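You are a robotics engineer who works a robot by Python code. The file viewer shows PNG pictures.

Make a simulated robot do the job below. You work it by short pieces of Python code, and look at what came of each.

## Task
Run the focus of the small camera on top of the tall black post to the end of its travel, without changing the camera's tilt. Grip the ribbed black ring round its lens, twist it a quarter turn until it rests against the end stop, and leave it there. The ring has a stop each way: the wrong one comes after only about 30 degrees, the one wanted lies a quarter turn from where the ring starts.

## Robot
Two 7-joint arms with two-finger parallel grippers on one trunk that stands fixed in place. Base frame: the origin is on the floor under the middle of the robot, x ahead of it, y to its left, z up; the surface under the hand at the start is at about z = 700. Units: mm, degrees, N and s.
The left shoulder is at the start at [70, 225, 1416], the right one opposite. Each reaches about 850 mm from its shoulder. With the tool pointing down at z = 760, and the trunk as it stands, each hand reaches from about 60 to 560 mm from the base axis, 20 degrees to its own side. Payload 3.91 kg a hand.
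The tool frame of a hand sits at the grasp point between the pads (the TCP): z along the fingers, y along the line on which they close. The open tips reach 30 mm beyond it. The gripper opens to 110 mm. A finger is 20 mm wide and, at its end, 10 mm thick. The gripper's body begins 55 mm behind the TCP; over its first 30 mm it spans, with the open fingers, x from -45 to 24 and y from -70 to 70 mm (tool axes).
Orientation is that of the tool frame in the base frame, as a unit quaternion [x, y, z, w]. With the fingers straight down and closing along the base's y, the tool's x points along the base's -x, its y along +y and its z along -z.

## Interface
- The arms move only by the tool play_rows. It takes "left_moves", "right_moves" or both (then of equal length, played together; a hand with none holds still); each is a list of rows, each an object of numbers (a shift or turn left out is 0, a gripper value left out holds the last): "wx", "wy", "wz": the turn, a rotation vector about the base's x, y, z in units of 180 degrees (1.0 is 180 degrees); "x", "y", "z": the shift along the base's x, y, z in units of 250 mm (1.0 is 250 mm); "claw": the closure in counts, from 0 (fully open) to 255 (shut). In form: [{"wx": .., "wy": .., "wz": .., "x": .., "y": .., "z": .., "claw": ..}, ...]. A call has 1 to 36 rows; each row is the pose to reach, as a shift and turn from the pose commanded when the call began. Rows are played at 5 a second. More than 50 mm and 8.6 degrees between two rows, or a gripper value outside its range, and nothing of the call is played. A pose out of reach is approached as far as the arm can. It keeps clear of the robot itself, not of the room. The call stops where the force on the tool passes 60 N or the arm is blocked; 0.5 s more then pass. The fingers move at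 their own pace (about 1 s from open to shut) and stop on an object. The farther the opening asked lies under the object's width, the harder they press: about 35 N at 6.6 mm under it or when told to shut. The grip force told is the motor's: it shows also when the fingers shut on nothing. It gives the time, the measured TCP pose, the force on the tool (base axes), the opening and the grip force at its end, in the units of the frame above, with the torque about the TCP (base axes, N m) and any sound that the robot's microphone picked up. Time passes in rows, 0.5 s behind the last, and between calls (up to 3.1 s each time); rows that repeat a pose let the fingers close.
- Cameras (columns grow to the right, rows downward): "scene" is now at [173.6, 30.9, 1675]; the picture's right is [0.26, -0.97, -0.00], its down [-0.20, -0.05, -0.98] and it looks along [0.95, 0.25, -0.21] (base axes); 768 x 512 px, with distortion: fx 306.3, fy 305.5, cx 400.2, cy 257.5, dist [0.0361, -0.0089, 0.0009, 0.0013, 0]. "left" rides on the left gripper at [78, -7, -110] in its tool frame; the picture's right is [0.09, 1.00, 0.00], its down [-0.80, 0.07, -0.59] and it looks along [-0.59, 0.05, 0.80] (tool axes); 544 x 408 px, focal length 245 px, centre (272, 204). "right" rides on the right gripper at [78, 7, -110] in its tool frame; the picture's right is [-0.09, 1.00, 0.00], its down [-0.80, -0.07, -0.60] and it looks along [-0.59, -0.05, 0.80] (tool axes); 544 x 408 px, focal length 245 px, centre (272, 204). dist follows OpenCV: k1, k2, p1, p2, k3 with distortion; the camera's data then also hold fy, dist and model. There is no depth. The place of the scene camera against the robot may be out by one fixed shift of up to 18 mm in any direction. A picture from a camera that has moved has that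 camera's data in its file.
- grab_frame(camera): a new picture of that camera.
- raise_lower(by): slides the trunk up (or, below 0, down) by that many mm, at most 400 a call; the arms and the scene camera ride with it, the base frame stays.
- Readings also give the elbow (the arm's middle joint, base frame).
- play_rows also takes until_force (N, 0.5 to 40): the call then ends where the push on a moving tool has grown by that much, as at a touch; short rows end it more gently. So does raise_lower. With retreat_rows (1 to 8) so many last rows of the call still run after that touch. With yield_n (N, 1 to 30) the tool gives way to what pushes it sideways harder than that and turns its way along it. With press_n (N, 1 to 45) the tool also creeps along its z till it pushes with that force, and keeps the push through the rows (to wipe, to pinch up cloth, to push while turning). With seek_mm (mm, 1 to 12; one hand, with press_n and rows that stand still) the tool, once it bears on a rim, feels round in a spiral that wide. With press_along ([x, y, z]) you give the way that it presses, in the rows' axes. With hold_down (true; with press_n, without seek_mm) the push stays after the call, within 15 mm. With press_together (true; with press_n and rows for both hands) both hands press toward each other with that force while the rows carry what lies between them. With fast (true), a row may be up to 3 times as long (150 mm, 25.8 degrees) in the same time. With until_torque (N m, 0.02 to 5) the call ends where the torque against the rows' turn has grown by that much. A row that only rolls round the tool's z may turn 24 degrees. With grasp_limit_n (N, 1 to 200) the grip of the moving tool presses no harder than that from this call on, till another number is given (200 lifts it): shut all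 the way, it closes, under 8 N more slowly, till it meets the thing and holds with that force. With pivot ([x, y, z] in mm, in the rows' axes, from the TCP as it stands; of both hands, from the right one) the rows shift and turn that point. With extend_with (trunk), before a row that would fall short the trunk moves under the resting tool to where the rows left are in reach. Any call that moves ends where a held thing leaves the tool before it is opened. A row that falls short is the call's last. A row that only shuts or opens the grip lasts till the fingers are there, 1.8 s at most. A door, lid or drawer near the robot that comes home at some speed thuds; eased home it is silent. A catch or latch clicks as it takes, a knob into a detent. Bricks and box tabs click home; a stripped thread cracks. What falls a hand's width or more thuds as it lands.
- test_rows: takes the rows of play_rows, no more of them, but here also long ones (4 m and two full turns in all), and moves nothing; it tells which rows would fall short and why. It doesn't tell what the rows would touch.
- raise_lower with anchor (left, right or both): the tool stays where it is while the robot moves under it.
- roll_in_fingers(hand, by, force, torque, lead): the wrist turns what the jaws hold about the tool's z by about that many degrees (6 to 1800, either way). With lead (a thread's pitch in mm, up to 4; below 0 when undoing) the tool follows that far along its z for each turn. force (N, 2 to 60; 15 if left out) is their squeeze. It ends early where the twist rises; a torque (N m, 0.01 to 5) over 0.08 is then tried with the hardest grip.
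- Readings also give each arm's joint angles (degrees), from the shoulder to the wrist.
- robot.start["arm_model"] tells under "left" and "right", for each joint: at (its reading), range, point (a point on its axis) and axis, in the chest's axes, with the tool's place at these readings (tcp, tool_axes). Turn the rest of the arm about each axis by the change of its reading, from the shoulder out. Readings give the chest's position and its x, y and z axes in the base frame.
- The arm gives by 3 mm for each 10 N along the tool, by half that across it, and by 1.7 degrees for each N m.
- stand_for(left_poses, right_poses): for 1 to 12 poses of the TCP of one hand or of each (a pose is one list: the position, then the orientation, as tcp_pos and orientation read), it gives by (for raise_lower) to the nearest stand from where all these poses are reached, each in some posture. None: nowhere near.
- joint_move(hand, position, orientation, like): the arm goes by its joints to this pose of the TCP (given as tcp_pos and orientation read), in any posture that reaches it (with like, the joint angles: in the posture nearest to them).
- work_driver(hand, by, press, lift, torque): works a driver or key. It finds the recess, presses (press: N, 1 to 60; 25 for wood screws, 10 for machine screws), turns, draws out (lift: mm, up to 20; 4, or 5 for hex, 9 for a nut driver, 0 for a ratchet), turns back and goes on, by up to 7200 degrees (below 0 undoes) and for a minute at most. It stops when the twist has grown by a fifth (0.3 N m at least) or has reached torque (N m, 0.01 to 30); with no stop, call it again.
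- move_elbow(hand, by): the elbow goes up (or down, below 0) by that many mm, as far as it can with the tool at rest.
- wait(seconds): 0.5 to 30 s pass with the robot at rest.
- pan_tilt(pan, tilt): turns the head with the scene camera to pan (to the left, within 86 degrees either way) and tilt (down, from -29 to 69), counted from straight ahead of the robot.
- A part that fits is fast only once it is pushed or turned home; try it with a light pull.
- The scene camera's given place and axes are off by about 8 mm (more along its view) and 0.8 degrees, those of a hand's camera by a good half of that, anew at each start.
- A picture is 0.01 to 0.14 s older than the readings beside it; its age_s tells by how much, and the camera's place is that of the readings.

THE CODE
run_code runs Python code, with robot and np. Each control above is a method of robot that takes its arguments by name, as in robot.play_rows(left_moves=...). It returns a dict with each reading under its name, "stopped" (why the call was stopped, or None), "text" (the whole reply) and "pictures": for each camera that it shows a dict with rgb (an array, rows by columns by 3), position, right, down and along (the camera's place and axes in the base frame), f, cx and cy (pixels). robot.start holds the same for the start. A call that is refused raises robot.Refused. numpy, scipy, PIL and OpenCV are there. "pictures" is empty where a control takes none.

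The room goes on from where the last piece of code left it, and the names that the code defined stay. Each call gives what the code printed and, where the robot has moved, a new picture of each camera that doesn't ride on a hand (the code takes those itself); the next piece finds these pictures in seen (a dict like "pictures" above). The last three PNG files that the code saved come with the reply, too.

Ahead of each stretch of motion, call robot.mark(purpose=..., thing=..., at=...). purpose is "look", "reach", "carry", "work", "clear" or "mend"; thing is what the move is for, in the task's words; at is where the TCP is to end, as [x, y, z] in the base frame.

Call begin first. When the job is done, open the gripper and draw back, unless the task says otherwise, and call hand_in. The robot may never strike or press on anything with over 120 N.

Request:
begin()

```text
The code runs in /workdir/runs/start0.
t: 0.0
left_tcp_pos: [539.5, 224.5, 1410.3]
left_orientation: [0.0, 1.0, 0.0, 0.0]
left_wrist_force: [-0.3, 0.0, -0.6]
left_torque: [0.0, 0.0, 0.0]
left_opening: 110.2
left_gripper_force: 0.1
left_joint angles: [145.8, 18.5, -140.5, 75.2, -83.8, 55.6, 125.3]
left_elbow: [244.7, 311.1, 1647.3]
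right_tcp_pos: [428.4, -225.2, 1412.3]
right_orientation: [0.0, 1.0, 0.0, -0.001]
right_wrist_force: [0.0, -0.6, -0.9]
right_torque: [-0.01, 0.0, 0.02]
right_opening: 109.9
right_gripper_force: 0.1
right_joint angles: [-18.8, 146.2, 44.2, 105.1, -82.9, 52.5, 140.6]
right_elbow: [164.6, -381.7, 1651.7]
trunk travel left (down, up): [-911.0, 29.0]
chest position: [5.5, 0.3, 1415.1]
chest axes: [[1.0, 0.0, -0.0039], [0.0, 1.0, 0.0002], [0.0039, -0.0002, 1.0]]
head pan, tilt: [15.0, 11.7]
at 0 s; pictures: scene
```

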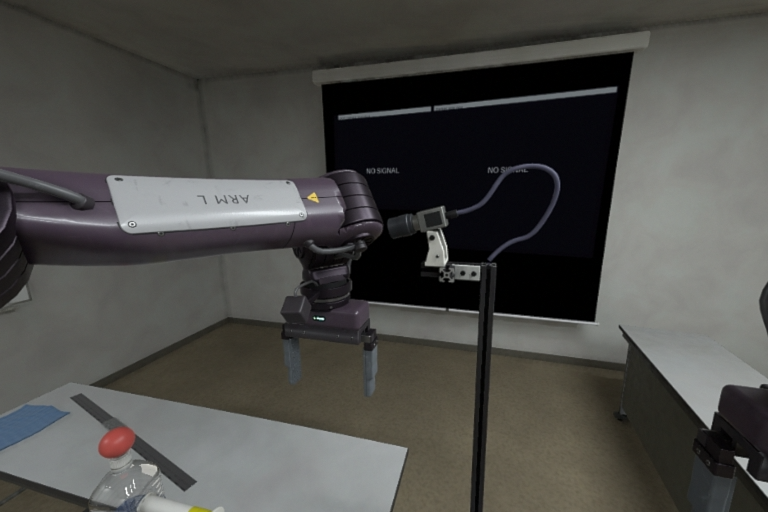

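```python
from PIL import Image
import json
print(robot.start.keys())
print(robot.start['text'])
print(robot.start['arm_model'])
P={}
for c in ['scene','left','right']:
    r=robot.grab_frame(camera=c)
    p=r['pictures'][c];P[c]=p
    print(c,{k:v for k,v in p.items() if k!='rgb'})
im=Image.fromarray(P['scene']['rgb'])
im.crop((360,150,580,310)).resize((1320,960),Image.BICUBIC).save('a.png')
Image.fromarray(P['left']['rgb']).resize((1088,816),Image.BICUBIC).save('l.png')
Image.fromarray(P['right']['rgb']).resize((1088,816),Image.BICUBIC).save('r.png')
```

```text
dict_keys(['stopped', 'text', 't', 'left_tcp_pos', 'left_orientation', 'left_wrist_force', 'left_torque', 'left_opening', 'left_gripper_force', 'left_joint angles', 'left_elbow', 'right_tcp_pos', 'right_orientation', 'right_wrist_force', 'right_torque', 'right_opening', 'right_gripper_force', 'right_joint angles', 'right_elbow', 'trunk travel left (down, up)', 'chest position', 'chest axes', 'head pan, tilt', 'pictures', 'arm_model'])
t: 0.0
left_tcp_pos: [539.5, 224.5, 1410.3]
left_orientation: [0.0, 1.0, 0.0, 0.0]
left_wrist_force: [-0.3, 0.0, -0.6]
left_torque: [0.0, 0.0, 0.0]
left_opening: 110.2
left_gripper_force: 0.1
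left_joint angles: [145.8, 18.5, -140.5, 75.2, -83.8, 55.6, 125.3]
left_elbow: [244.7, 311.1, 1647.3]
right_tcp_pos: [428.4, -225.2, 1412.3]
right_orientation: [0.0, 1.0, 0.0, -0.001]
right_wrist_force: [0.0, -0.6, -0.9]
right_torque: [-0.01, 0.0, 0.02]
right_opening: 109.9
right_gripper_force: 0.1
right_joint angles: [-18.8, 146.2, 44.2, 105.1, -82.9, 52.5, 140.6]
right_elbow: [164.6, -381.7, 1651.7]
trunk travel left (down, up): [-911.0, 29.0]
chest position: [5.5, 0.3, 1415.1]
chest axes: [[1.0, 0.0, -0.0039], [0.0, 1.0, 0.0002], [0.0039, -0.0002, 1.0]]
head pan, tilt: [15.0, 11.7]
{'left': {'at': [145.76, 18.5, -140.54, 75.2, -83.76, 55.62, 125.3], 'range': [[-66.0, 170.0], [-23.0, 147.0], [-147.0, 147.0], [2.0, 144.0], [-84.0, 84.0], [-115.0, 115.0], [-172.0, 172.0]], 'point': [[64.5, 155.3, 0.4], [64.5, 225.3, 0.4], [112.2, 253.9, 71.1], [238.7, 308.5, 230.9], [491.1, 174.7, 231.7], [527.3, 225.2, 189.6], [527.6, 225.2, 134.6]], 'axis': [[0.0, -1.0, 0.0002], [-0.8288, 0.0001, 0.5595], [-0.5306, -0.3174, -0.786], [0.3898, 0.732, -0.5588], [-0.3207, -0.4609, -0.8275], [-0.8157, 0.5784, -0.006], [-0.0071, 0.0003, 1.0]], 'slides': [False, False, False, False, False, False, False], 'tcp': [528.6, 225.1, -0.4], 'tool_axes': [[-1.0, 0.0006, -0.0071], [0.0006, 1.0, -0.0003], [0.0071, -0.0003, -1.0]]}, 'right': {'at': [-18.78, 146.18, 44.24, 105.11, -82.92, 52.54, 140.6], 'range': [[-66.0, 170.0], [-23.0, 147.0], [-147.0, 147.0], [2.0, 144.0], [-84.0, 84.0], [-115.0, 115.0], [-172.0, 172.0]], 'point': [[64.5, -154.7, 0.5], [64.5, -224.7, 0.5], [88.3, -274.8, 71.4], [159.8, -380.0, 239.6], [370.4, -186.9, 235.6], [416.7, -224.7, 190.3], [417.0, -224.7, 135.3]], 'axis': [[0.0, -1.0, 0.0002], [-0.948, 0.0001, 0.3182], [0.2644, -0.5564, 0.7877], [-0.5345, 0.5953, 0.5999], [0.4645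, -0.386, 0.797], [0.6348, 0.7726, 0.0043], [0.0069, -0.0001, -1.0]], 'slides': [False, False, False, False, False, False, False], 'tcp': [418.0, -224.7, 0.3], 'tool_axes': [[-1.0, 0.0002, -0.0069], [0.0002, 1.0, -0.0001], [0.0069, -0.0001, -1.0]]}}
scene {'position': array([ 173.6,   30.9, 1675. ]), 'right': array([ 0.2583, -0.9661, -0.0012]), 'down': array([-0.2003, -0.0523, -0.9783]), 'along': array([ 0.9451,  0.253 , -0.2071]), 'f': 306.3, 'cx': 400.2, 'cy': 257.5, 'fy': 305.5, 'dist': array([ 0.0361, -0.0089,  0.0009,  0.0013,  0.    ]), 'model': 'radial', 'age_s': 0.093}
left {'position': array([ 462. ,  218.7, 1521.2]), 'right': array([-8.720e-02,  9.962e-01, -9.000e-04]), 'down': array([0.8008, 0.0706, 0.5948]), 'along': array([ 0.5925,  0.0512, -0.8039]), 'f': 245.2, 'cx': 272.0, 'cy': 204.0, 'age_s': 0.095}
right {'position': array([ 352.4, -218.2, 1519.8]), 'right': array([8.760e-02, 9.961e-01, 4.000e-04]), 'down': array([ 0.801 , -0.0707,  0.5944]), 'along': array([ 0.5921, -0.0518, -0.8042]), 'f': 245.2, 'cx': 272.0, 'cy': 204.0, 'age_s': 0.11}
at 0 s; pictures: a.png, l.png, r.png
```

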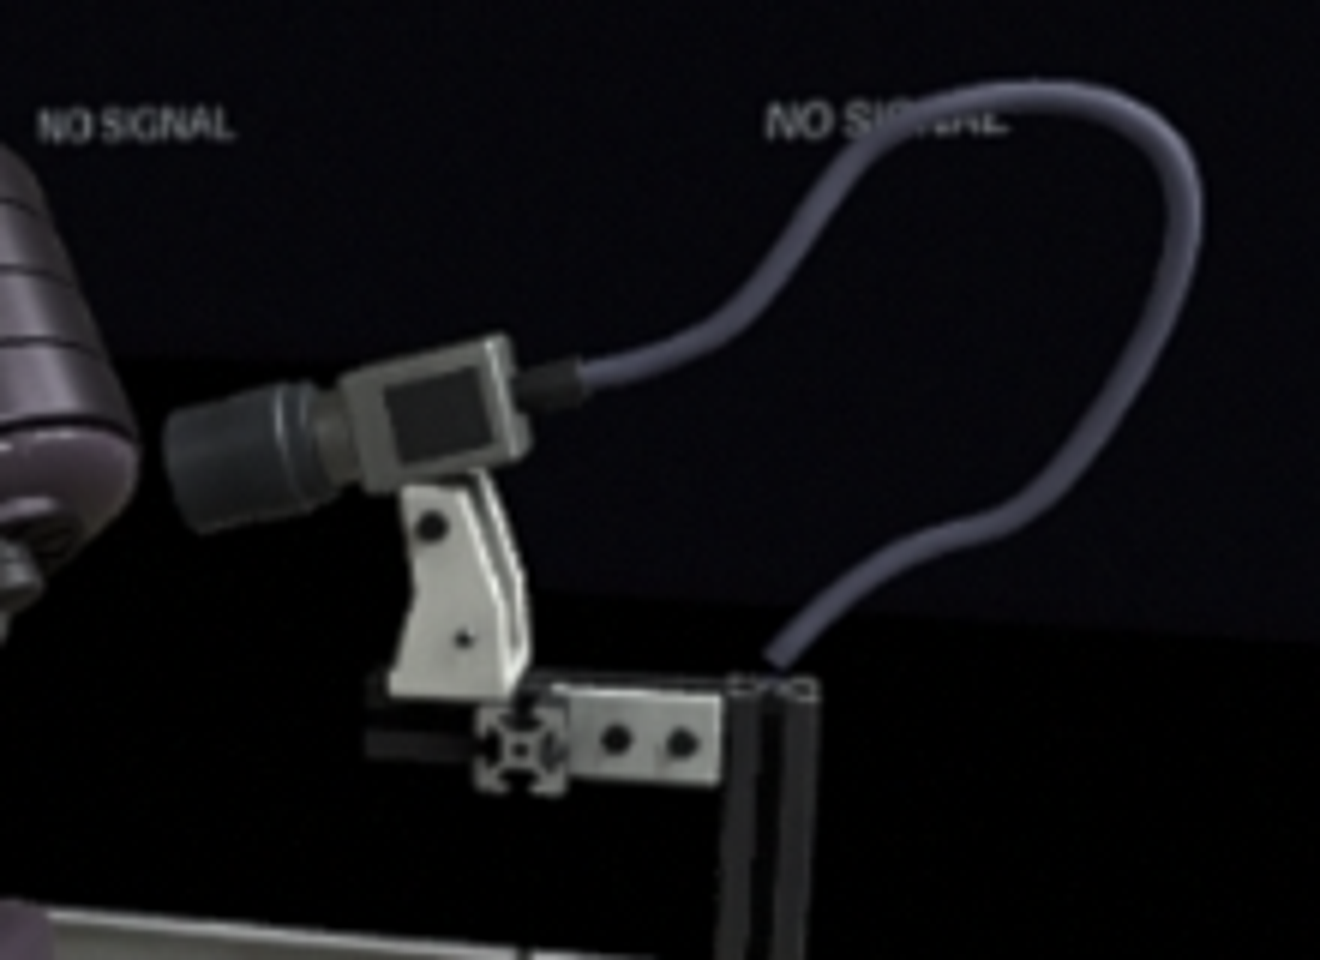

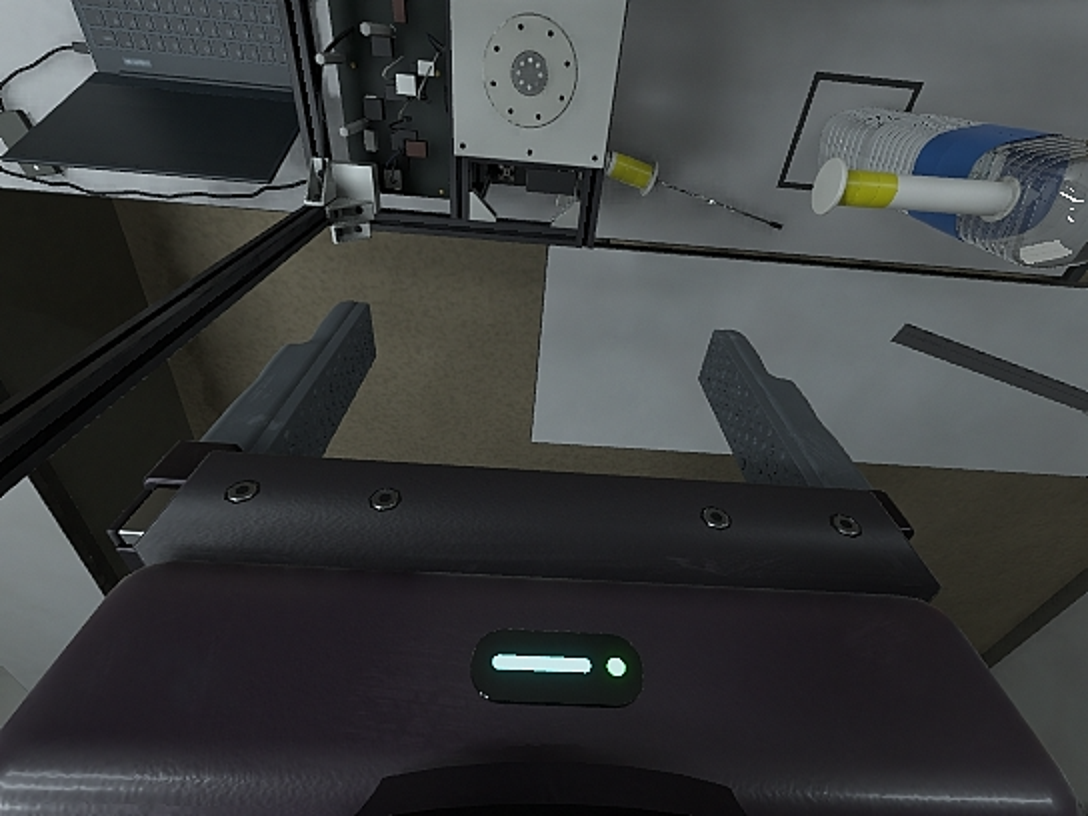

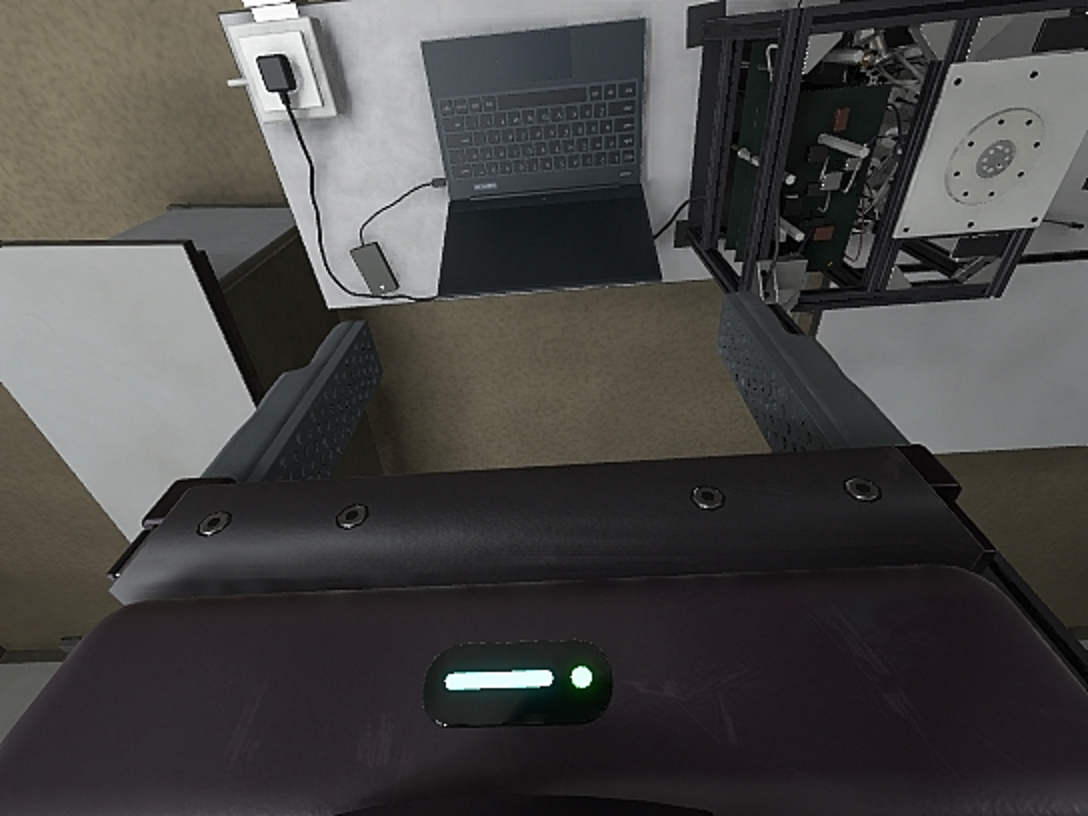

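```python
import cv2
from scipy.spatial.transform import Rotation as R
def ray(p,u,v):
    if 'dist' in p:
        K=np.array([[p['f'],0,p['cx']],[0,p['fy'],p['cy']],[0,0,1]])
        x,y=cv2.undistortPoints(np.array([[[u,v]]],float),K,np.array(p['dist']))[0,0]
    else:
        x=(u-p['cx'])/p['f'];y=(v-p['cy'])/p['f']
    d=np.array(p['along'])+x*np.array(p['right'])+y*np.array(p['down'])
    return np.array(p['position'],float),d/np.linalg.norm(d)
def proj(p,X):
    X=np.atleast_2d(X)-p['position']
    c=np.stack([X@p['right'],X@p['down'],X@p['along']],1)
    if 'dist' in p:
        K=np.array([[p['f'],0,p['cx']],[0,p['fy'],p['cy']],[0,0,1]])
        return cv2.projectPoints(c,np.zeros(3),np.zeros(3),K,np.array(p['dist']))[0][:,0]
    return np.stack([p['cx']+p['f']*c[:,0]/c[:,2],p['cy']+p['f']*c[:,1]/c[:,2]],1)
def avg(cam,n=8):
    ims=[]
    for i in range(n):
        p=robot.grab_frame(camera=cam)['pictures'][cam];ims.append(p['rgb'].astype(float))
    p=dict(p);p['rgb']=np.mean(ims,0);p['sd']=np.std(ims,0).mean();return p
def crop(p,box,s,name,g=1.0):
    a=(np.clip(p['rgb']/255.,0,1)**g*255).astype(np.uint8)
    im=Image.fromarray(a).crop(box);im=im.resize((im.width*s,im.height*s),Image.BICUBIC);im.save(name);return im
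for c,pts in [('scene',[(488.5,266),(477,510)]),('left',[(160,108),(0,224)]),('right',[(350,122),(544,330)])]:
    for uv in pts:
        o,d=ray(P[c],*uv);print(c,o,d,np.degrees(np.arctan2(d[1],d[0])))
S0=avg('scene');print(S0['sd'])
crop(S0,(375,190,505,295),10,'a.png',0.6)
crop(S0,(0,0,768,512),2,'b.png',0.6)
```

```text
scene [ 173.6   30.9 1675. ] [ 0.97397472 -0.02479942 -0.2252959 ] -1.4585541969300795
scene [ 173.6   30.9 1675. ] [ 0.6471127  -0.01916361 -0.76215347] -1.6962625135574605
left [ 462.   218.7 1521.2] [ 0.27318539 -0.36973494 -0.88806859] -53.54048362318491
left [ 462.   218.7 1521.2] [ 0.50449128 -0.70077594 -0.50438243] -54.249741745637415
right [ 352.4 -218.2 1519.8] [ 0.31968539  0.26213532 -0.91054178] 39.35103420194517
right [ 352.4 -218.2 1519.8] [ 0.69706419  0.64385146 -0.31552625] 42.72747360531833
0.7120035416997361
at 0 s; pictures: a.png, b.png
```

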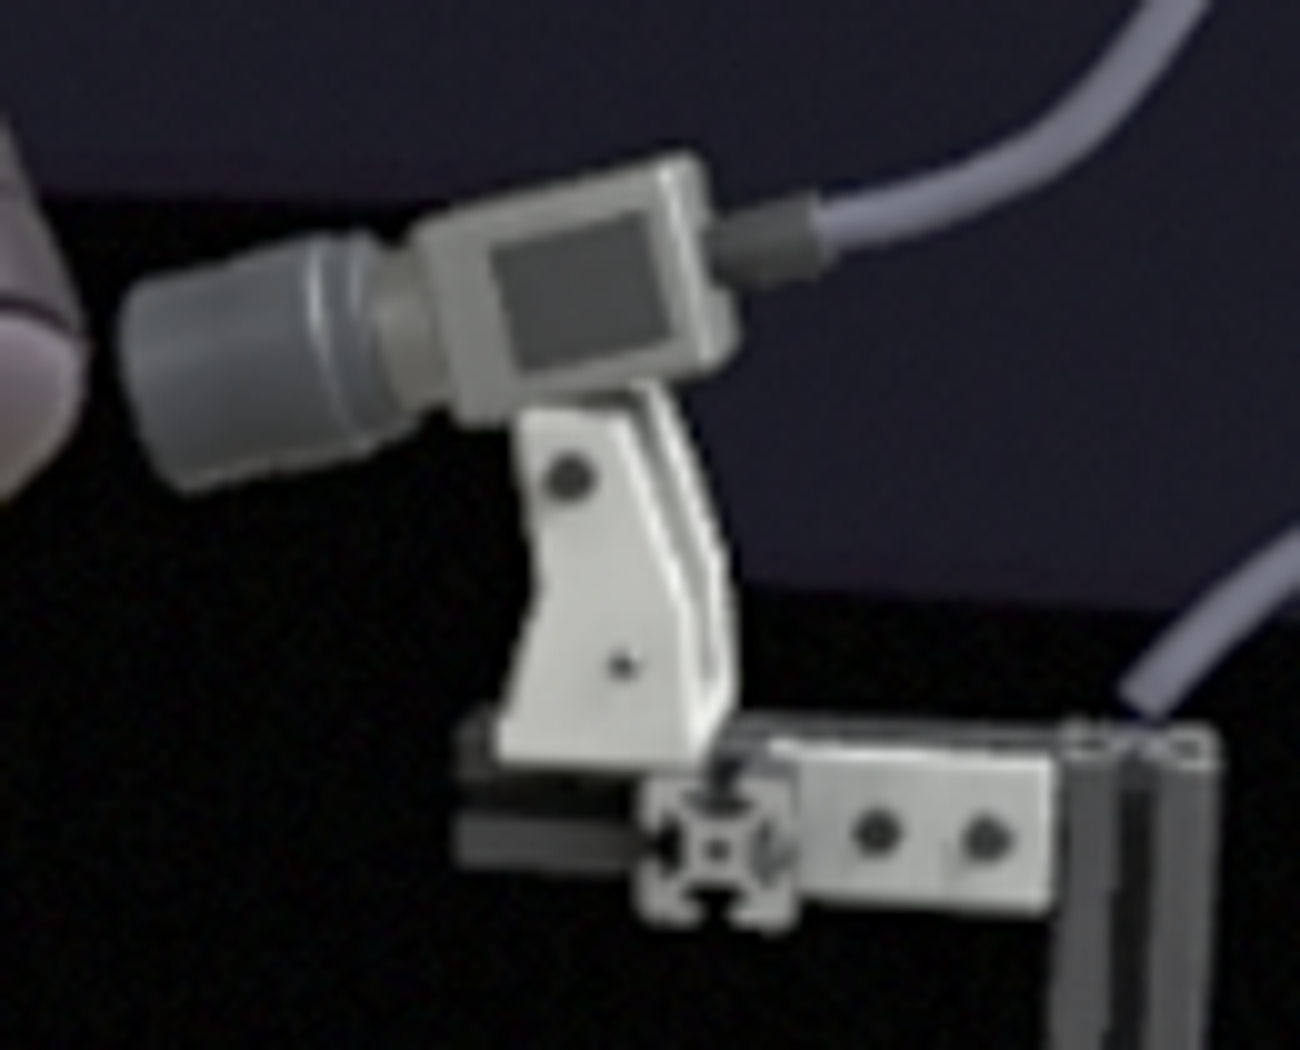

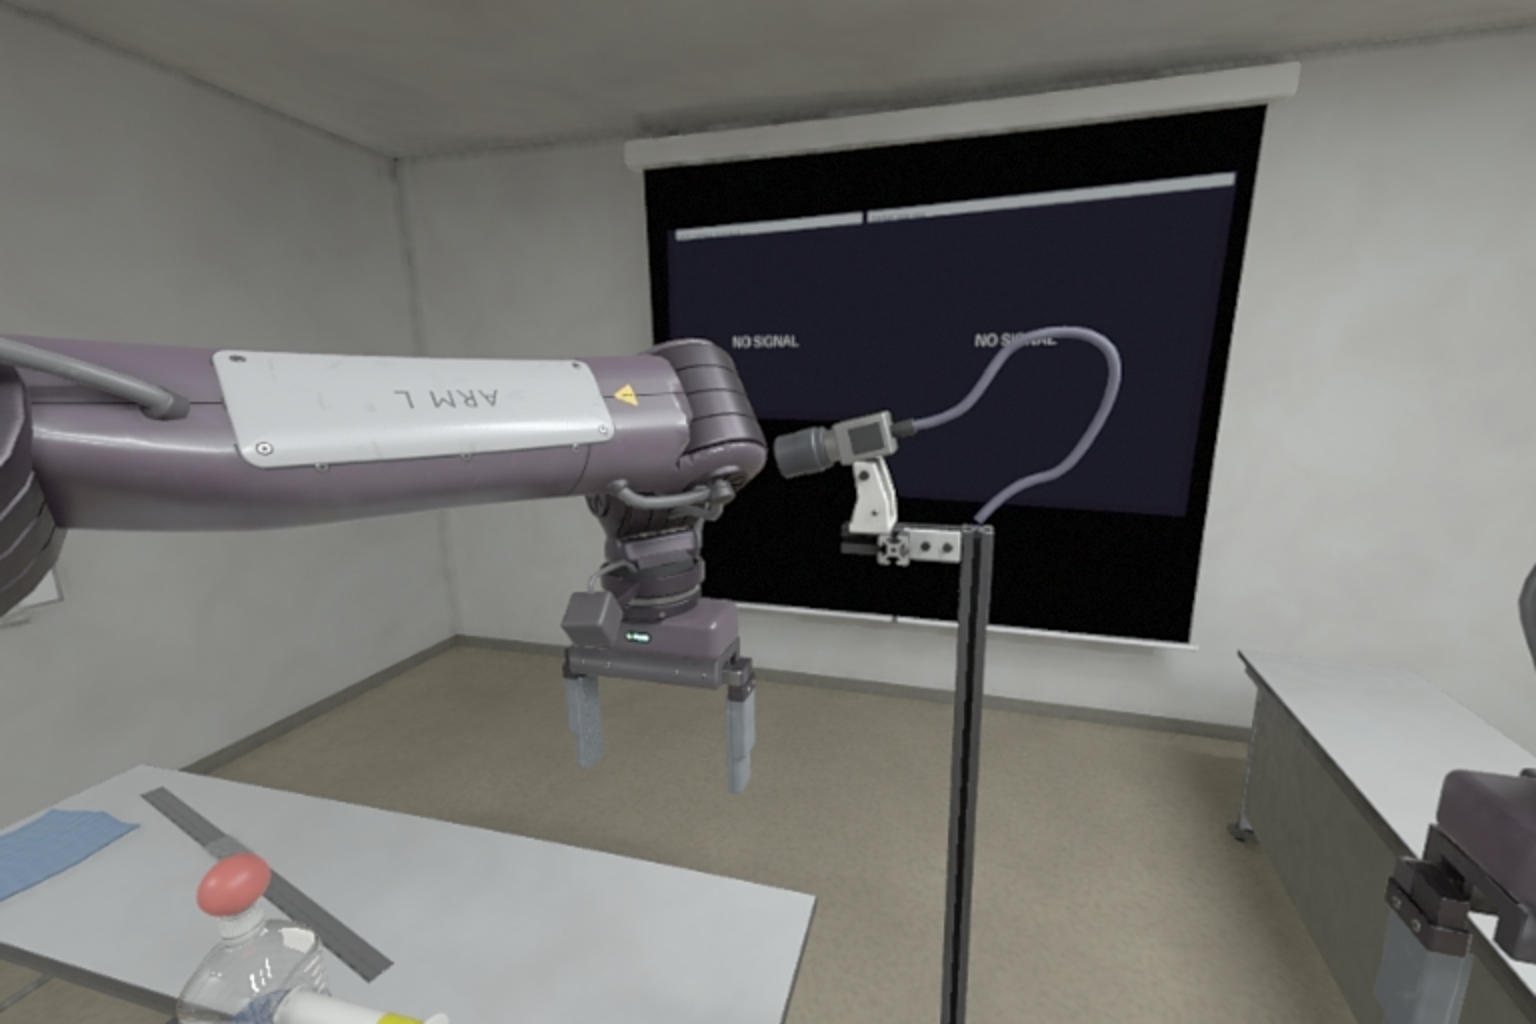

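```python
def onx(p,u,v,x):
    o,d=ray(p,u,v);return o+d*(x-o[0])/d[0]
def onz(p,u,v,z):
    o,d=ray(p,u,v);return o+d*(z-o[2])/d[2]
def cu(a,b,box=(375,190),s=10): return (box[0]+a/s-0.5,box[1]+b/s-0.5)
for n,ab,x in [('front top',(135,283),607),('front bot',(185,493),607),('rear top',(350,232),607),('rear bot',(385,445),607),('plug',(820,235),607),('body tl',(415,225),592),('body tr',(670,160),592),('body bl',(462,425),592),('body br',(715,365),592),('hinge',(568,477),595),('lab tl',(490,250),592),('lab tr',(645,208),592),('lab bl',(520,375),592),('lab br',(675,338),592),('ext l',(455,865),597),('ext r',(1050,910),595)]:
    print(n,onx(S0,*cu(*ab),x).round(1))
print('table edge',onz(P['left'],0,96,700),onz(P['left'],543,139,700))
print('rig edge',onz(P['left'],227,77,900),onz(P['left'],302,84,900),onz(P['left'],313,0,900),onz(P['left'],225,0,900))
def Rtool(t,roll,yaw=0):
    z=np.array([0,-np.cos(np.radians(t)),np.sin(np.radians(t))])
    x=np.array([0,np.sin(np.radians(t)),np.cos(np.radians(t))])
    y=np.cross(z,x)
    return R.from_euler('z',yaw,degrees=True)*R.from_matrix(np.stack([x,y,z],1))*R.from_euler('z',roll,degrees=True)
C=np.array([605,146,1625.])
for roll in range(-180,180,45):
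    q=Rtool(15,roll).as_quat()
    print(roll,robot.stand_for(left_poses=[list(C)+list(q)])['text'])
AM=robot.start['arm_model']['left']
def fk(q,st=robot.start):
    T=np.eye(4);pts=[]
    for i in range(7):
        a=np.array(AM['axis'][i]);a=a/np.linalg.norm(a);p=np.array(AM['point'][i])
        pts.append(T[:3,:3]@p+T[:3,3])
        Rm=R.from_rotvec(a*np.radians(q[i]-AM['at'][i])).as_matrix()
        A=np.eye(4);A[:3,:3]=Rm;A[:3,3]=p-Rm@p;T=T@A
    pts.append(T[:3,:3]@np.array(AM['tcp'])+T[:3,3])
    Rc=np.array(st['chest axes']).T;pc=np.array(st['chest position'])
    return np.array(pts)@Rc.T+pc,Rc@T[:3,:3]@np.array(AM['tool_axes']).T
print(fk(AM['at']))
from scipy.optimize import least_squares
lo,hi=np.array(AM['range']).T
def ik(p,Rt,q0,w=0.01):
    def f(q):
        pts,Rm=fk(q)
        return np.r_[pts[-1]-p,5*np.degrees((R.from_matrix(Rm)*Rt.inv()).as_rotvec()),w*(q-q0)]
    s=least_squares(f,np.clip(q0,lo+.01,hi-.01),bounds=(lo,hi));return s.x,np.linalg.norm(s.fun[:6])
rng=np.random.default_rng(0)
for i in range(25):
    q,e=ik(C,Rtool(15,0),np.array(AM['at']) if i==0 else rng.uniform(lo,hi))
    if e<2 or i==0: print(i,q.round(0),round(e,1),fk(q)[0][3].round())
```

```text
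front top [ 607.   165.4 1638.9]
front bot [ 607.   158.  1607.9]
rear top [ 607.   133.  1646.9]
rear bot [ 607.   127.6 1616.1]
plug [ 607.    66.3 1647.4]
body tl [ 592.   120.2 1648.9]
body tr [ 592.    85.3 1658.1]
body bl [ 592.   113.3 1621.3]
body br [ 592.    78.5 1630.6]
hinge [ 595.    98.7 1614.1]
lab tl [ 592.   109.7 1645.7]
lab tr [ 592.    88.5 1651.7]
lab bl [ 592.   105.2 1628.6]
lab br [ 592.    84.  1634.2]
ext l [ 597.   114.5 1556.2]
ext r [ 595.    30.9 1556.3]
table edge [ 721.50636414 -617.99584449  700.        ] [ 704.15399315 1185.73023135  700.        ]
rig edge [570.24448745 124.72553549 900.        ] [569.73402491 297.28307488 900.        ] [419.75855962 294.75940226 900.        ] [434.71866523 123.7493743  900.        ]
-180 by: 0.0
-135 by: 0.0
-90 by: 0.0
-45 by: 0.0
0 by: 0.0
45 by: 0.0
90 by: 0.0
135 by: 0.0
(array([[  70.00156,  155.59992, 1415.27951],
       [  70.00156,  225.59992, 1415.29351],
       [ 117.97729,  254.18578, 1485.8132 ],
       [ 245.10051,  308.75382, 1645.13077],
       [ 497.50363,  174.95366, 1644.91965],
       [ 533.53944,  225.46208, 1602.68857],
       [ 533.62494,  225.47308, 1547.6874 ],
       [ 534.09844,  225.40008, 1412.68348]]), array([[-1.00002769e+00,  5.98830000e-04,  3.20000000e-03],
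       [ 6.01420000e-04,  1.00000006e+00, -1.00000000e-04],
       [-3.19988000e-03, -1.02340000e-04, -1.00002775e+00]]))
0 [108.  22. -98.  26. -84. 115. 172.] 157.7 [ 343.  320. 1499.]
1 [ 114.   34. -125.   46.   82.   46.   -8.] 0.0 [ 312.  379. 1508.]
3 [  89.   27.  -21.   45.  -84.   44. -135.] 0.0 [ 342.  354. 1428.]
5 [ 88.  43. -51.  66. -32.  63. -95.] 0.0 [ 302.  417. 1422.]
6 [-66. 147.  52.  45.  84.  44.  -7.] 0.2 [ 313.  376. 1510.]
7 [  87.   37.  -39.   59.  -56.   59. -113.] 0.0 [ 319.  395. 1419.]
8 [  87.   39.  -43.   62.  -49.   61. -107.] 0.0 [ 313.  403. 1419.]
11 [ 99.  47. -82.  68.  21.  64. -56.] 0.0 [ 286.  431. 1452.]
12 [105.  44. -97.  63.  45.  61. -38.] 0.0 [ 291.  421. 1473.]
18 [ 89.  44. -55.  67. -26.  64. -90.] 0.0 [ 298.  421. 1424.]
19 [ 114.   33. -127.   45.   84.   44.   -7.] 0.0 [ 313.  375. 1510.]
20 [ 95.  47. -71.  69.   3.  65. -69.] 0.0 [ 288.  432. 1439.]
24 [ 92.  46. -63.  69. -10.  65. -78.] 0.0 [ 291.  429. 1431.]
at 0 s; pictures: scene
```

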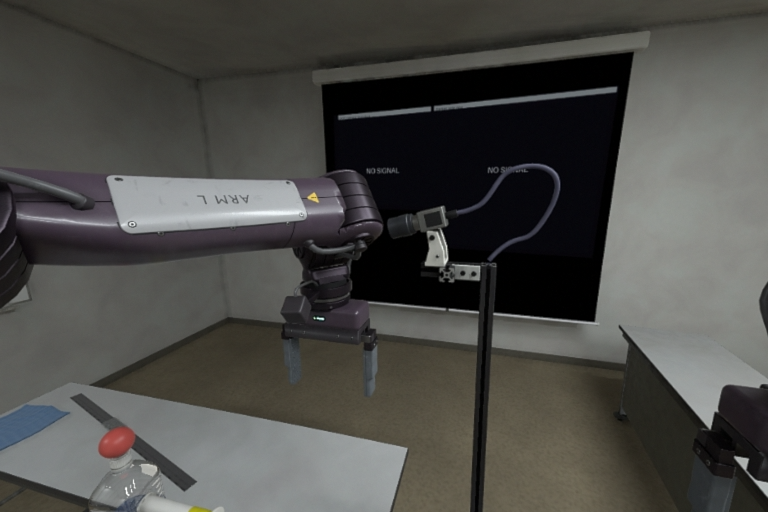

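```python
def row(dp,rv,claw=None):
    d=dict(x=dp[0]/250,y=dp[1]/250,z=dp[2]/250,wx=rv[0]/np.pi,wy=rv[1]/np.pi,wz=rv[2]/np.pi)
    d={k:float(v) for k,v in d.items()}
    if claw is not None: d['claw']=float(claw)
    return d
p0=np.array(robot.start['left_tcp_pos']);R0=R.from_quat(robot.start['left_orientation'])
C=np.array([605,146,1627.]);Rg=Rtool(15,0);zg=Rg.apply([0,0,1])
pre=C-85*zg;print(pre)
rv=(Rg*R0.inv()).as_rotvec();print(np.degrees(rv),np.degrees(np.linalg.norm(rv)))
N=26
ss=[(1-np.cos(np.pi*(i+1)/N))/2 for i in range(N)]
rows=[row((pre-p0)*s+np.array([0,25,0])*np.sin(np.pi*s),rv*s,110*s) for s in ss]
print(robot.test_rows(left_moves=rows)['text'])
q=np.array(AM['at'])
for s in ss:
    q,e=ik(p0+(pre-p0)*s+np.array([0,25,0])*np.sin(np.pi*s),R.from_rotvec(rv*s)*R0,q,0.05)
    pts=fk(q)[0];print(round(s,2),q.round(),round(e,1),pts[3].round(),pts[4].round(),pts[5].round())
for sg in (1,-1):
    ext=rows+[row(C-p0,rv)]+[row(C-p0,(Rtool(15,sg*a)*R0.inv()).as_rotvec()) for a in (25,50,75,100)]
    print(sg,robot.test_rows(left_moves=ext)['text'])
```

```text
[ 605.          228.10369523 1605.00038117]
[-80.17950365  80.17950365  61.52389703] 129.0065716046778
left hand would fall short: row 4, 5, 6, 7, 8, 9, 10, 11, 12, 13, 14, 15, 16, 17, 18, 19, 20, 21, 22, 23, 24, 25, 26 (row 4: joint 3, 5 at its end (1 is at the shoulder); short by 6.0 mm and 3.0 degrees; another posture of the arm reaches the last pose; with extend_with the robot looks for a place from which the rows are in reach)
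0.0 [ 145.   17. -141.   73.  -84.   57.  124.] 0.0 [ 251.  303. 1643.] [ 506.  174. 1642.] [ 541.  226. 1601.]
0.01 [ 145.   16. -143.   71.  -84.   59.  123.] 0.0 [ 252.  297. 1644.] [ 510.  176. 1643.] [ 544.  230. 1603.]
0.03 [ 144.   14. -147.   69.  -84.   64.  122.] 0.0 [ 254.  288. 1645.] [ 518.  179. 1643.] [ 550.  236. 1606.]
0.06 [ 144.   15. -147.   68.  -84.   66.  122.] 7.7 [ 254.  291. 1644.] [ 520.  187. 1644.] [ 551.  244. 1607.]
0.09 [ 144.   16. -147.   68.  -84.   69.  123.] 18.0 [ 254.  297. 1642.] [ 522.  197. 1645.] [ 552.  254. 1607.]
0.13 [ 144.   17. -147.   67.  -84.   71.  125.] 29.7 [ 255.  304. 1639.] [ 524.  209. 1646.] [ 553.  266. 1606.]
0.17 [ 143.   19. -147.   66.  -84.   74.  127.] 42.3 [ 255.  311. 1636.] [ 526.  223. 1646.] [ 554.  279. 1606.]
0.22 [ 143.   20. -147.   66.  -84.   78.  129.] 55.0 [ 255.  319. 1633.] [ 529.  237. 1646.] [ 556.  294. 1604.]
0.27 [ 142.   22. -147.   65.  -84.   83.  133.] 67.1 [ 256.  327. 1629.] [ 531.  253. 1645.] [ 557.  309. 1602.]
0.32 [ 143.   26. -147.   67.  -66.   89.  154.] 75.6 [ 248.  347. 1625.] [ 525.  279. 1641.] [ 569.  323. 1598.]
0.38 [ 140.   28. -147.   62.  -50.   98.  172.] 71.1 [ 257.  356. 1612.] [ 538.  310. 1632.] [ 595.  343. 1596.]
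0.44 [ 137.   28. -147.   57.  -52.  105.  172.] 65.4 [ 266.  355. 1603.] [ 549.  325. 1628.] [ 603.  362. 1591.]
0.5 [ 135.   27. -147.   52.  -55.  112.  172.] 60.8 [ 275.  353. 1595.] [ 559.  337. 1624.] [ 608.  378. 1586.]
0.56 [ 134.   28. -147.   51.  -60.  115.  172.] 58.5 [ 275.  356. 1592.] [ 559.  346. 1623.] [ 603.  391. 1583.]
0.62 [ 134.   30. -144.   52.  -67.  115.  172.] 64.4 [ 272.  366. 1588.] [ 555.  355. 1624.] [ 593.  400. 1578.]
0.68 [ 131.   33. -137.   51.  -75.  115.  172.] 68.5 [ 274.  376. 1576.] [ 556.  362. 1621.] [ 587.  405. 1567.]
0.73 [ 128.   35. -130.   50.  -82.  115.  172.] 69.2 [ 278.  383. 1564.] [ 558.  369. 1619.] [ 582.  407. 1559.]
0.78 [ 125.   36. -125.   48.  -84.  115.  172.] 71.1 [ 283.  388. 1552.] [ 563.  377. 1610.] [ 585.  411. 1547.]
0.83 [ 122.   36. -121.   46.  -84.  115.  172.] 81.1 [ 289.  390. 1540.] [ 568.  385. 1600.] [ 591.  415. 1535.]
0.87 [ 119.   37. -116.   44.  -84.  115.  172.] 94.9 [ 295.  390. 1529.] [ 574.  390. 1590.] [ 596.  416. 1523.]
0.91 [ 116.   36. -112.   42.  -84.  115.  172.] 109.2 [ 300.  389. 1519.] [ 579.  394. 1581.] [ 602.  416. 1513.]
0.94 [ 114.   36. -109.   40.  -84.  115.  172.] 122.1 [ 305.  387. 1511.] [ 584.  396. 1573.] [ 607.  415. 1505.]
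0.97 [ 112.   35. -106.   38.  -84.  115.  172.] 132.7 [ 309.  384. 1504.] [ 588.  396. 1567.] [ 611.  413. 1498.]
0.99 [ 110.   35. -104.   37.  -84.  115.  172.] 140.6 [ 313.  382. 1500.] [ 591.  397. 1563.] [ 614.  412. 1493.]
1.0 [ 109.   35. -103.   36.  -84.  115.  172.] 145.3 [ 315.  380. 1497.] [ 593.  397. 1560.] [ 616.  410. 1490.]
1.0 [ 109.   34. -102.   35.  -84.  115.  172.] 146.9 [ 316.  379. 1496.] [ 594.  397. 1559.] [ 617.  410. 1489.]
1 left hand would fall short: row 4, 5, 6, 7, 8, 9, 10, 11, 12, 13, 14, 15, 16, 17, 18, 19, 20, 21, 22, 23, 24, 25, 26, 27, 28, 29, 30 (row 4: joint 3, 5 at its end (1 is at the shoulder); short by 6.0 mm and 3.0 degrees; another posture of the arm reaches the last pose; with extend_with the robot looks for a place from which the rows are in reach)
-1 left hand would fall short: row 4, 5, 6, 7, 8, 9, 10, 11, 12, 13, 14, 15, 16, 17, 18, 19, 20, 21, 22, 23, 24, 25, 26, 27, 28, 29, 30, 31 (row 4: joint 3, 5 at its end (1 is at the shoulder); short by 6.0 mm and 3.0 degrees; another posture of the arm reaches the last pose; with extend_with the robot looks for a place from which the rows are in reach)
at 0 s; pictures: scene
```

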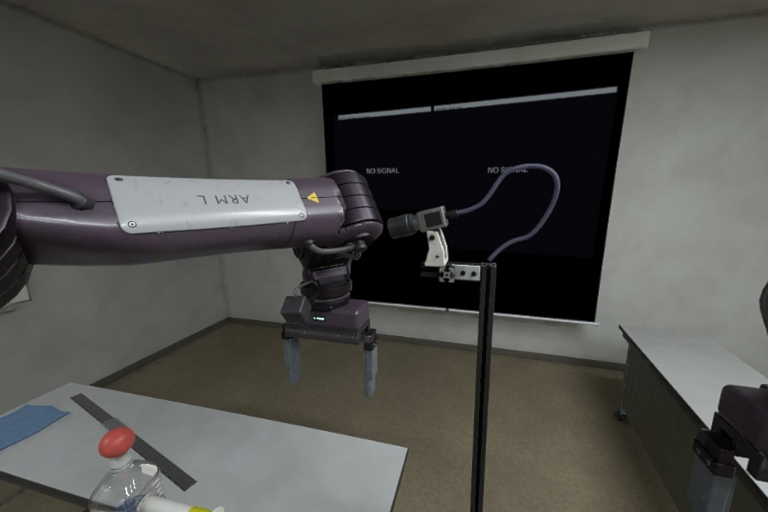

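```python
qs=np.array(AM['at'])
# obstacles: (a,b,radius)
OBS=[(np.array([607,162,1623.]),np.array([607,70,1647.]),22),(np.array([607,18,700.]),np.array([607,18,1575.]),15),(np.array([607,18,1565.]),np.array([607,115,1565.]),15),(np.array([607,95,1565.]),np.array([607,95,1625.]),20),(np.array([540,75,1565.]),np.array([607,75,1565.]),15)]
def dseg(X,a,b):
    t=np.clip((X-a)@(b-a)/((b-a)@(b-a)),0,1);return np.linalg.norm(X-(a+t[:,None]*(b-a)),axis=1)
HP=np.array([[x,y,z] for x in(-10,10) for y in(-70,-55,55,70) for z in(30,0,-30,-55)]+[[x,y,z] for x in(-45,24) for y in(-70,0,70) for z in(-55,-85,-120)]+[[100,y,z] for y in(-25,15) for z in(-100,-140)],float)
def clear(q):
    pts,Rm=fk(q);H=HP@Rm.T+pts[-1]
    dh=min((dseg(H,a,b)-r).min() for a,b,r in OBS)
    L=np.vstack([np.linspace(pts[i],pts[i+1],8) for i in(3,4,5)])
    dl=min((dseg(L,a,b)-r).min() for a,b,r in OBS)-50
    return round(dh),round(dl)
for roll,q0 in [(0,[105,44,-97,63,45,61,-38]),(0,[114,34,-125,46,70,46,-8]),(0,[92,46,-63,69,-10,65,-78]),(180,[87,39,-43,62,-49,61,73]),(-90,[92,46,-63,69,-10,65,12])]:
    qe,e=ik(pre,Rtool(15,roll),np.array(q0,float));print('roll',roll,qe.round(),e)
    for s in np.linspace(0,1,11):
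        q=qs+(qe-qs)*s;pts,Rm=fk(q)
        print('  ',round(s,1),pts[-1].round(),Rm[:,2].round(2),pts[5].round(),clear(q),dseg(pts[-1:],p0,pre).round())
```

```text
roll 0 [ 96.  48. -84.  56.  46.  75. -34.] 0.0016940694904719878
   0.0 [ 534.  225. 1413.] [ 0. -0. -1.] [ 534.  225. 1603.] (44, 25) [6.]
   0.1 [ 566.  176. 1402.] [ 0.04 -0.22 -0.98] [ 558.  216. 1587.] (33, 8) [56.]
   0.2 [ 590.  129. 1406.] [ 0.06 -0.43 -0.9 ] [ 580.  210. 1577.] (25, -2) [108.]
   0.3 [ 608.   91. 1423.] [ 0.06 -0.62 -0.78] [ 597.  209. 1572.] (11, -4) [147.]
   0.4 [ 620.   67. 1450.] [ 0.04 -0.78 -0.63] [ 612.  214. 1570.] (5, -1) [171.]
   0.5 [ 628.   59. 1484.] [ 0.03 -0.89 -0.46] [ 623.  228. 1571.] (5, 4) [177.]
   0.6 [ 632.   69. 1520.] [ 0.01 -0.96 -0.28] [ 630.  251. 1573.] (-13, 7) [167.]
   0.7 [ 633.   94. 1553.] [ 0.   -0.99 -0.11] [ 632.  283. 1573.] (-14, 18) [141.]
   0.8 [ 629.  131. 1579.] [-0.   -1.    0.04] [ 630.  321. 1571.] (-21, 46) [101.]
   0.9 [ 620.  178. 1597.] [-0.01 -0.99  0.16] [ 621.  365. 1566.] (11, 85) [53.]
   1.0 [ 605.  228. 1605.] [ 0.   -0.97  0.26] [ 605.  412. 1556.] (44, 132) [0.]
roll 0 [ 97.  41. -90.  44.  72.  75. -11.] 0.007050907438750655
   0.0 [ 534.  225. 1413.] [ 0. -0. -1.] [ 534.  225. 1603.] (44, 25) [6.]
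   0.1 [ 577.  172. 1408.] [ 0.07 -0.22 -0.97] [ 563.  215. 1592.] (23, 3) [64.]
   0.2 [ 609.  122. 1418.] [ 0.11 -0.45 -0.89] [ 588.  207. 1587.] (16, -13) [121.]
   0.3 [ 631.   82. 1443.] [ 0.12 -0.65 -0.75] [ 608.  204. 1587.] (4, -18) [163.]
   0.4 [ 645.   57. 1478.] [ 0.11 -0.8  -0.59] [ 624.  210. 1590.] (-5, -14) [186.]
   0.5 [ 652.   52. 1517.] [ 0.09 -0.91 -0.4 ] [ 635.  225. 1594.] (-8, -11) [190.]
   0.6 [ 653.   64. 1555.] [ 0.06 -0.97 -0.22] [ 642.  249. 1597.] (-3, -8) [174.]
   0.7 [ 648.   93. 1585.] [ 0.03 -1.   -0.06] [ 642.  283. 1596.] (2, 9) [143.]
   0.8 [ 638.  133. 1605.] [ 0.01 -1.    0.08] [ 636.  323. 1589.] (-10, 42) [100.]
   0.9 [ 624.  180. 1611.] [-0.   -0.98  0.19] [ 624.  367. 1576.] (16, 84) [52.]
   1.0 [ 605.  228. 1605.] [ 0.   -0.97  0.26] [ 605.  412. 1556.] (44, 132) [0.]
roll 0 [ 90.  51. -63.  63. -10.  76. -79.] 0.000490661375059788
   0.0 [ 534.  225. 1413.] [ 0. -0. -1.] [ 534.  225. 1603.] (44, 25) [6.]
   0.1 [ 550.  175. 1399.] [-0.01 -0.2  -0.98] [ 551.  213. 1585.] (38, 11) [52.]
   0.2 [ 561.  129. 1399.] [-0.03 -0.4  -0.92] [ 566.  205. 1573.] (28, 3) [98.]
   0.3 [ 569.   93. 1411.] [-0.05 -0.58 -0.81] [ 579.  203. 1566.] (28, 1) [134.]
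   0.4 [ 576.   70. 1433.] [-0.08 -0.73 -0.68] [ 590.  209. 1562.] (1, 4) [158.]
   0.5 [ 583.   61. 1462.] [-0.09 -0.85 -0.52] [ 600.  223. 1561.] (-15, 5) [166.]
   0.6 [ 591.   68. 1495.] [-0.09 -0.93 -0.35] [ 609.  246. 1561.] (-18, 15) [160.]
   0.7 [ 599.   90. 1528.] [-0.08 -0.98 -0.17] [ 614.  277. 1561.] (-7, 22) [138.]
   0.8 [ 605.  126. 1559.] [-0.06 -1.   -0.01] [ 616.  316. 1561.] (4, 45) [102.]
   0.9 [ 608.  173. 1585.] [-0.03 -0.99  0.13] [ 614.  361. 1559.] (22, 84) [55.]
   1.0 [ 605.  228. 1605.] [-0.   -0.97  0.26] [ 605.  412. 1556.] (44, 132) [0.]
roll 180 [ 91.  46. -53.  56. -48.  75.  71.] 0.0017737871108788788
   0.0 [ 534.  225. 1413.] [ 0. -0. -1.] [ 534.  225. 1603.] (44, 25) [6.]
   0.1 [ 544.  175. 1405.] [-0.02 -0.19 -0.98] [ 547.  211. 1592.] (28, 10) [50.]
   0.2 [ 550.  132. 1409.] [-0.04 -0.37 -0.93] [ 559.  202. 1585.] (14, 0) [93.]
   0.3 [ 555.   99. 1422.] [-0.08 -0.54 -0.84] [ 569.  201. 1582.] (3, -5) [127.]
   0.4 [ 560.   77. 1444.] [-0.1  -0.69 -0.72] [ 579.  208. 1581.] (-12, -5) [149.]
   0.5 [ 566.   69. 1472.] [-0.12 -0.81 -0.57] [ 589.  223. 1580.] (-7, 1) [157.]
   0.6 [ 575.   75. 1503.] [-0.12 -0.91 -0.4 ] [ 597.  247. 1580.] (-8, 4) [151.]
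   0.7 [ 584.   95. 1534.] [-0.11 -0.97 -0.23] [ 604.  279. 1578.] (-1, 15) [132.]
   0.8 [ 593.  128. 1562.] [-0.08 -1.   -0.06] [ 609.  317. 1573.] (2, 42) [99.]
   0.9 [ 601.  174. 1586.] [-0.04 -0.99  0.11] [ 609.  362. 1566.] (37, 82) [54.]
   1.0 [ 605.  228. 1605.] [ 0.   -0.97  0.26] [ 605.  412. 1556.] (44, 132) [0.]
roll -90 [ 90.  51. -63.  63. -10.  76.  11.] 0.0004936572907323708
   0.0 [ 534.  225. 1413.] [ 0. -0. -1.] [ 534.  225. 1603.] (44, 25) [6.]
   0.1 [ 550.  175. 1399.] [-0.01 -0.2  -0.98] [ 551.  213. 1585.] (35, 11) [52.]
   0.2 [ 561.  129. 1399.] [-0.03 -0.4  -0.92] [ 566.  205. 1573.] (20, 3) [98.]
   0.3 [ 569.   93. 1411.] [-0.05 -0.58 -0.81] [ 579.  203. 1566.] (14, 1) [134.]
   0.4 [ 576.   70. 1433.] [-0.08 -0.73 -0.68] [ 590.  209. 1562.] (10, 4) [158.]
   0.5 [ 583.   61. 1462.] [-0.09 -0.85 -0.52] [ 600.  223. 1561.] (10, 5) [166.]
   0.6 [ 592.   68. 1495.] [-0.09 -0.93 -0.35] [ 609.  246. 1561.] (8, 15) [160.]
   0.7 [ 599.   90. 1528.] [-0.08 -0.98 -0.17] [ 614.  277. 1561.] (9, 22) [138.]
   0.8 [ 605.  126. 1559.] [-0.06 -1.   -0.01] [ 617.  316. 1561.] (2, 45) [102.]
   0.9 [ 608.  173. 1585.] [-0.03 -0.99  0.13] [ 614.  361. 1559.] (-3, 84) [55.]
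   1.0 [ 605.  228. 1605.] [ 0.   -0.97  0.26] [ 605.  412. 1556.] (45, 132) [0.]
at 0 s; pictures: none, as the robot has not moved
```

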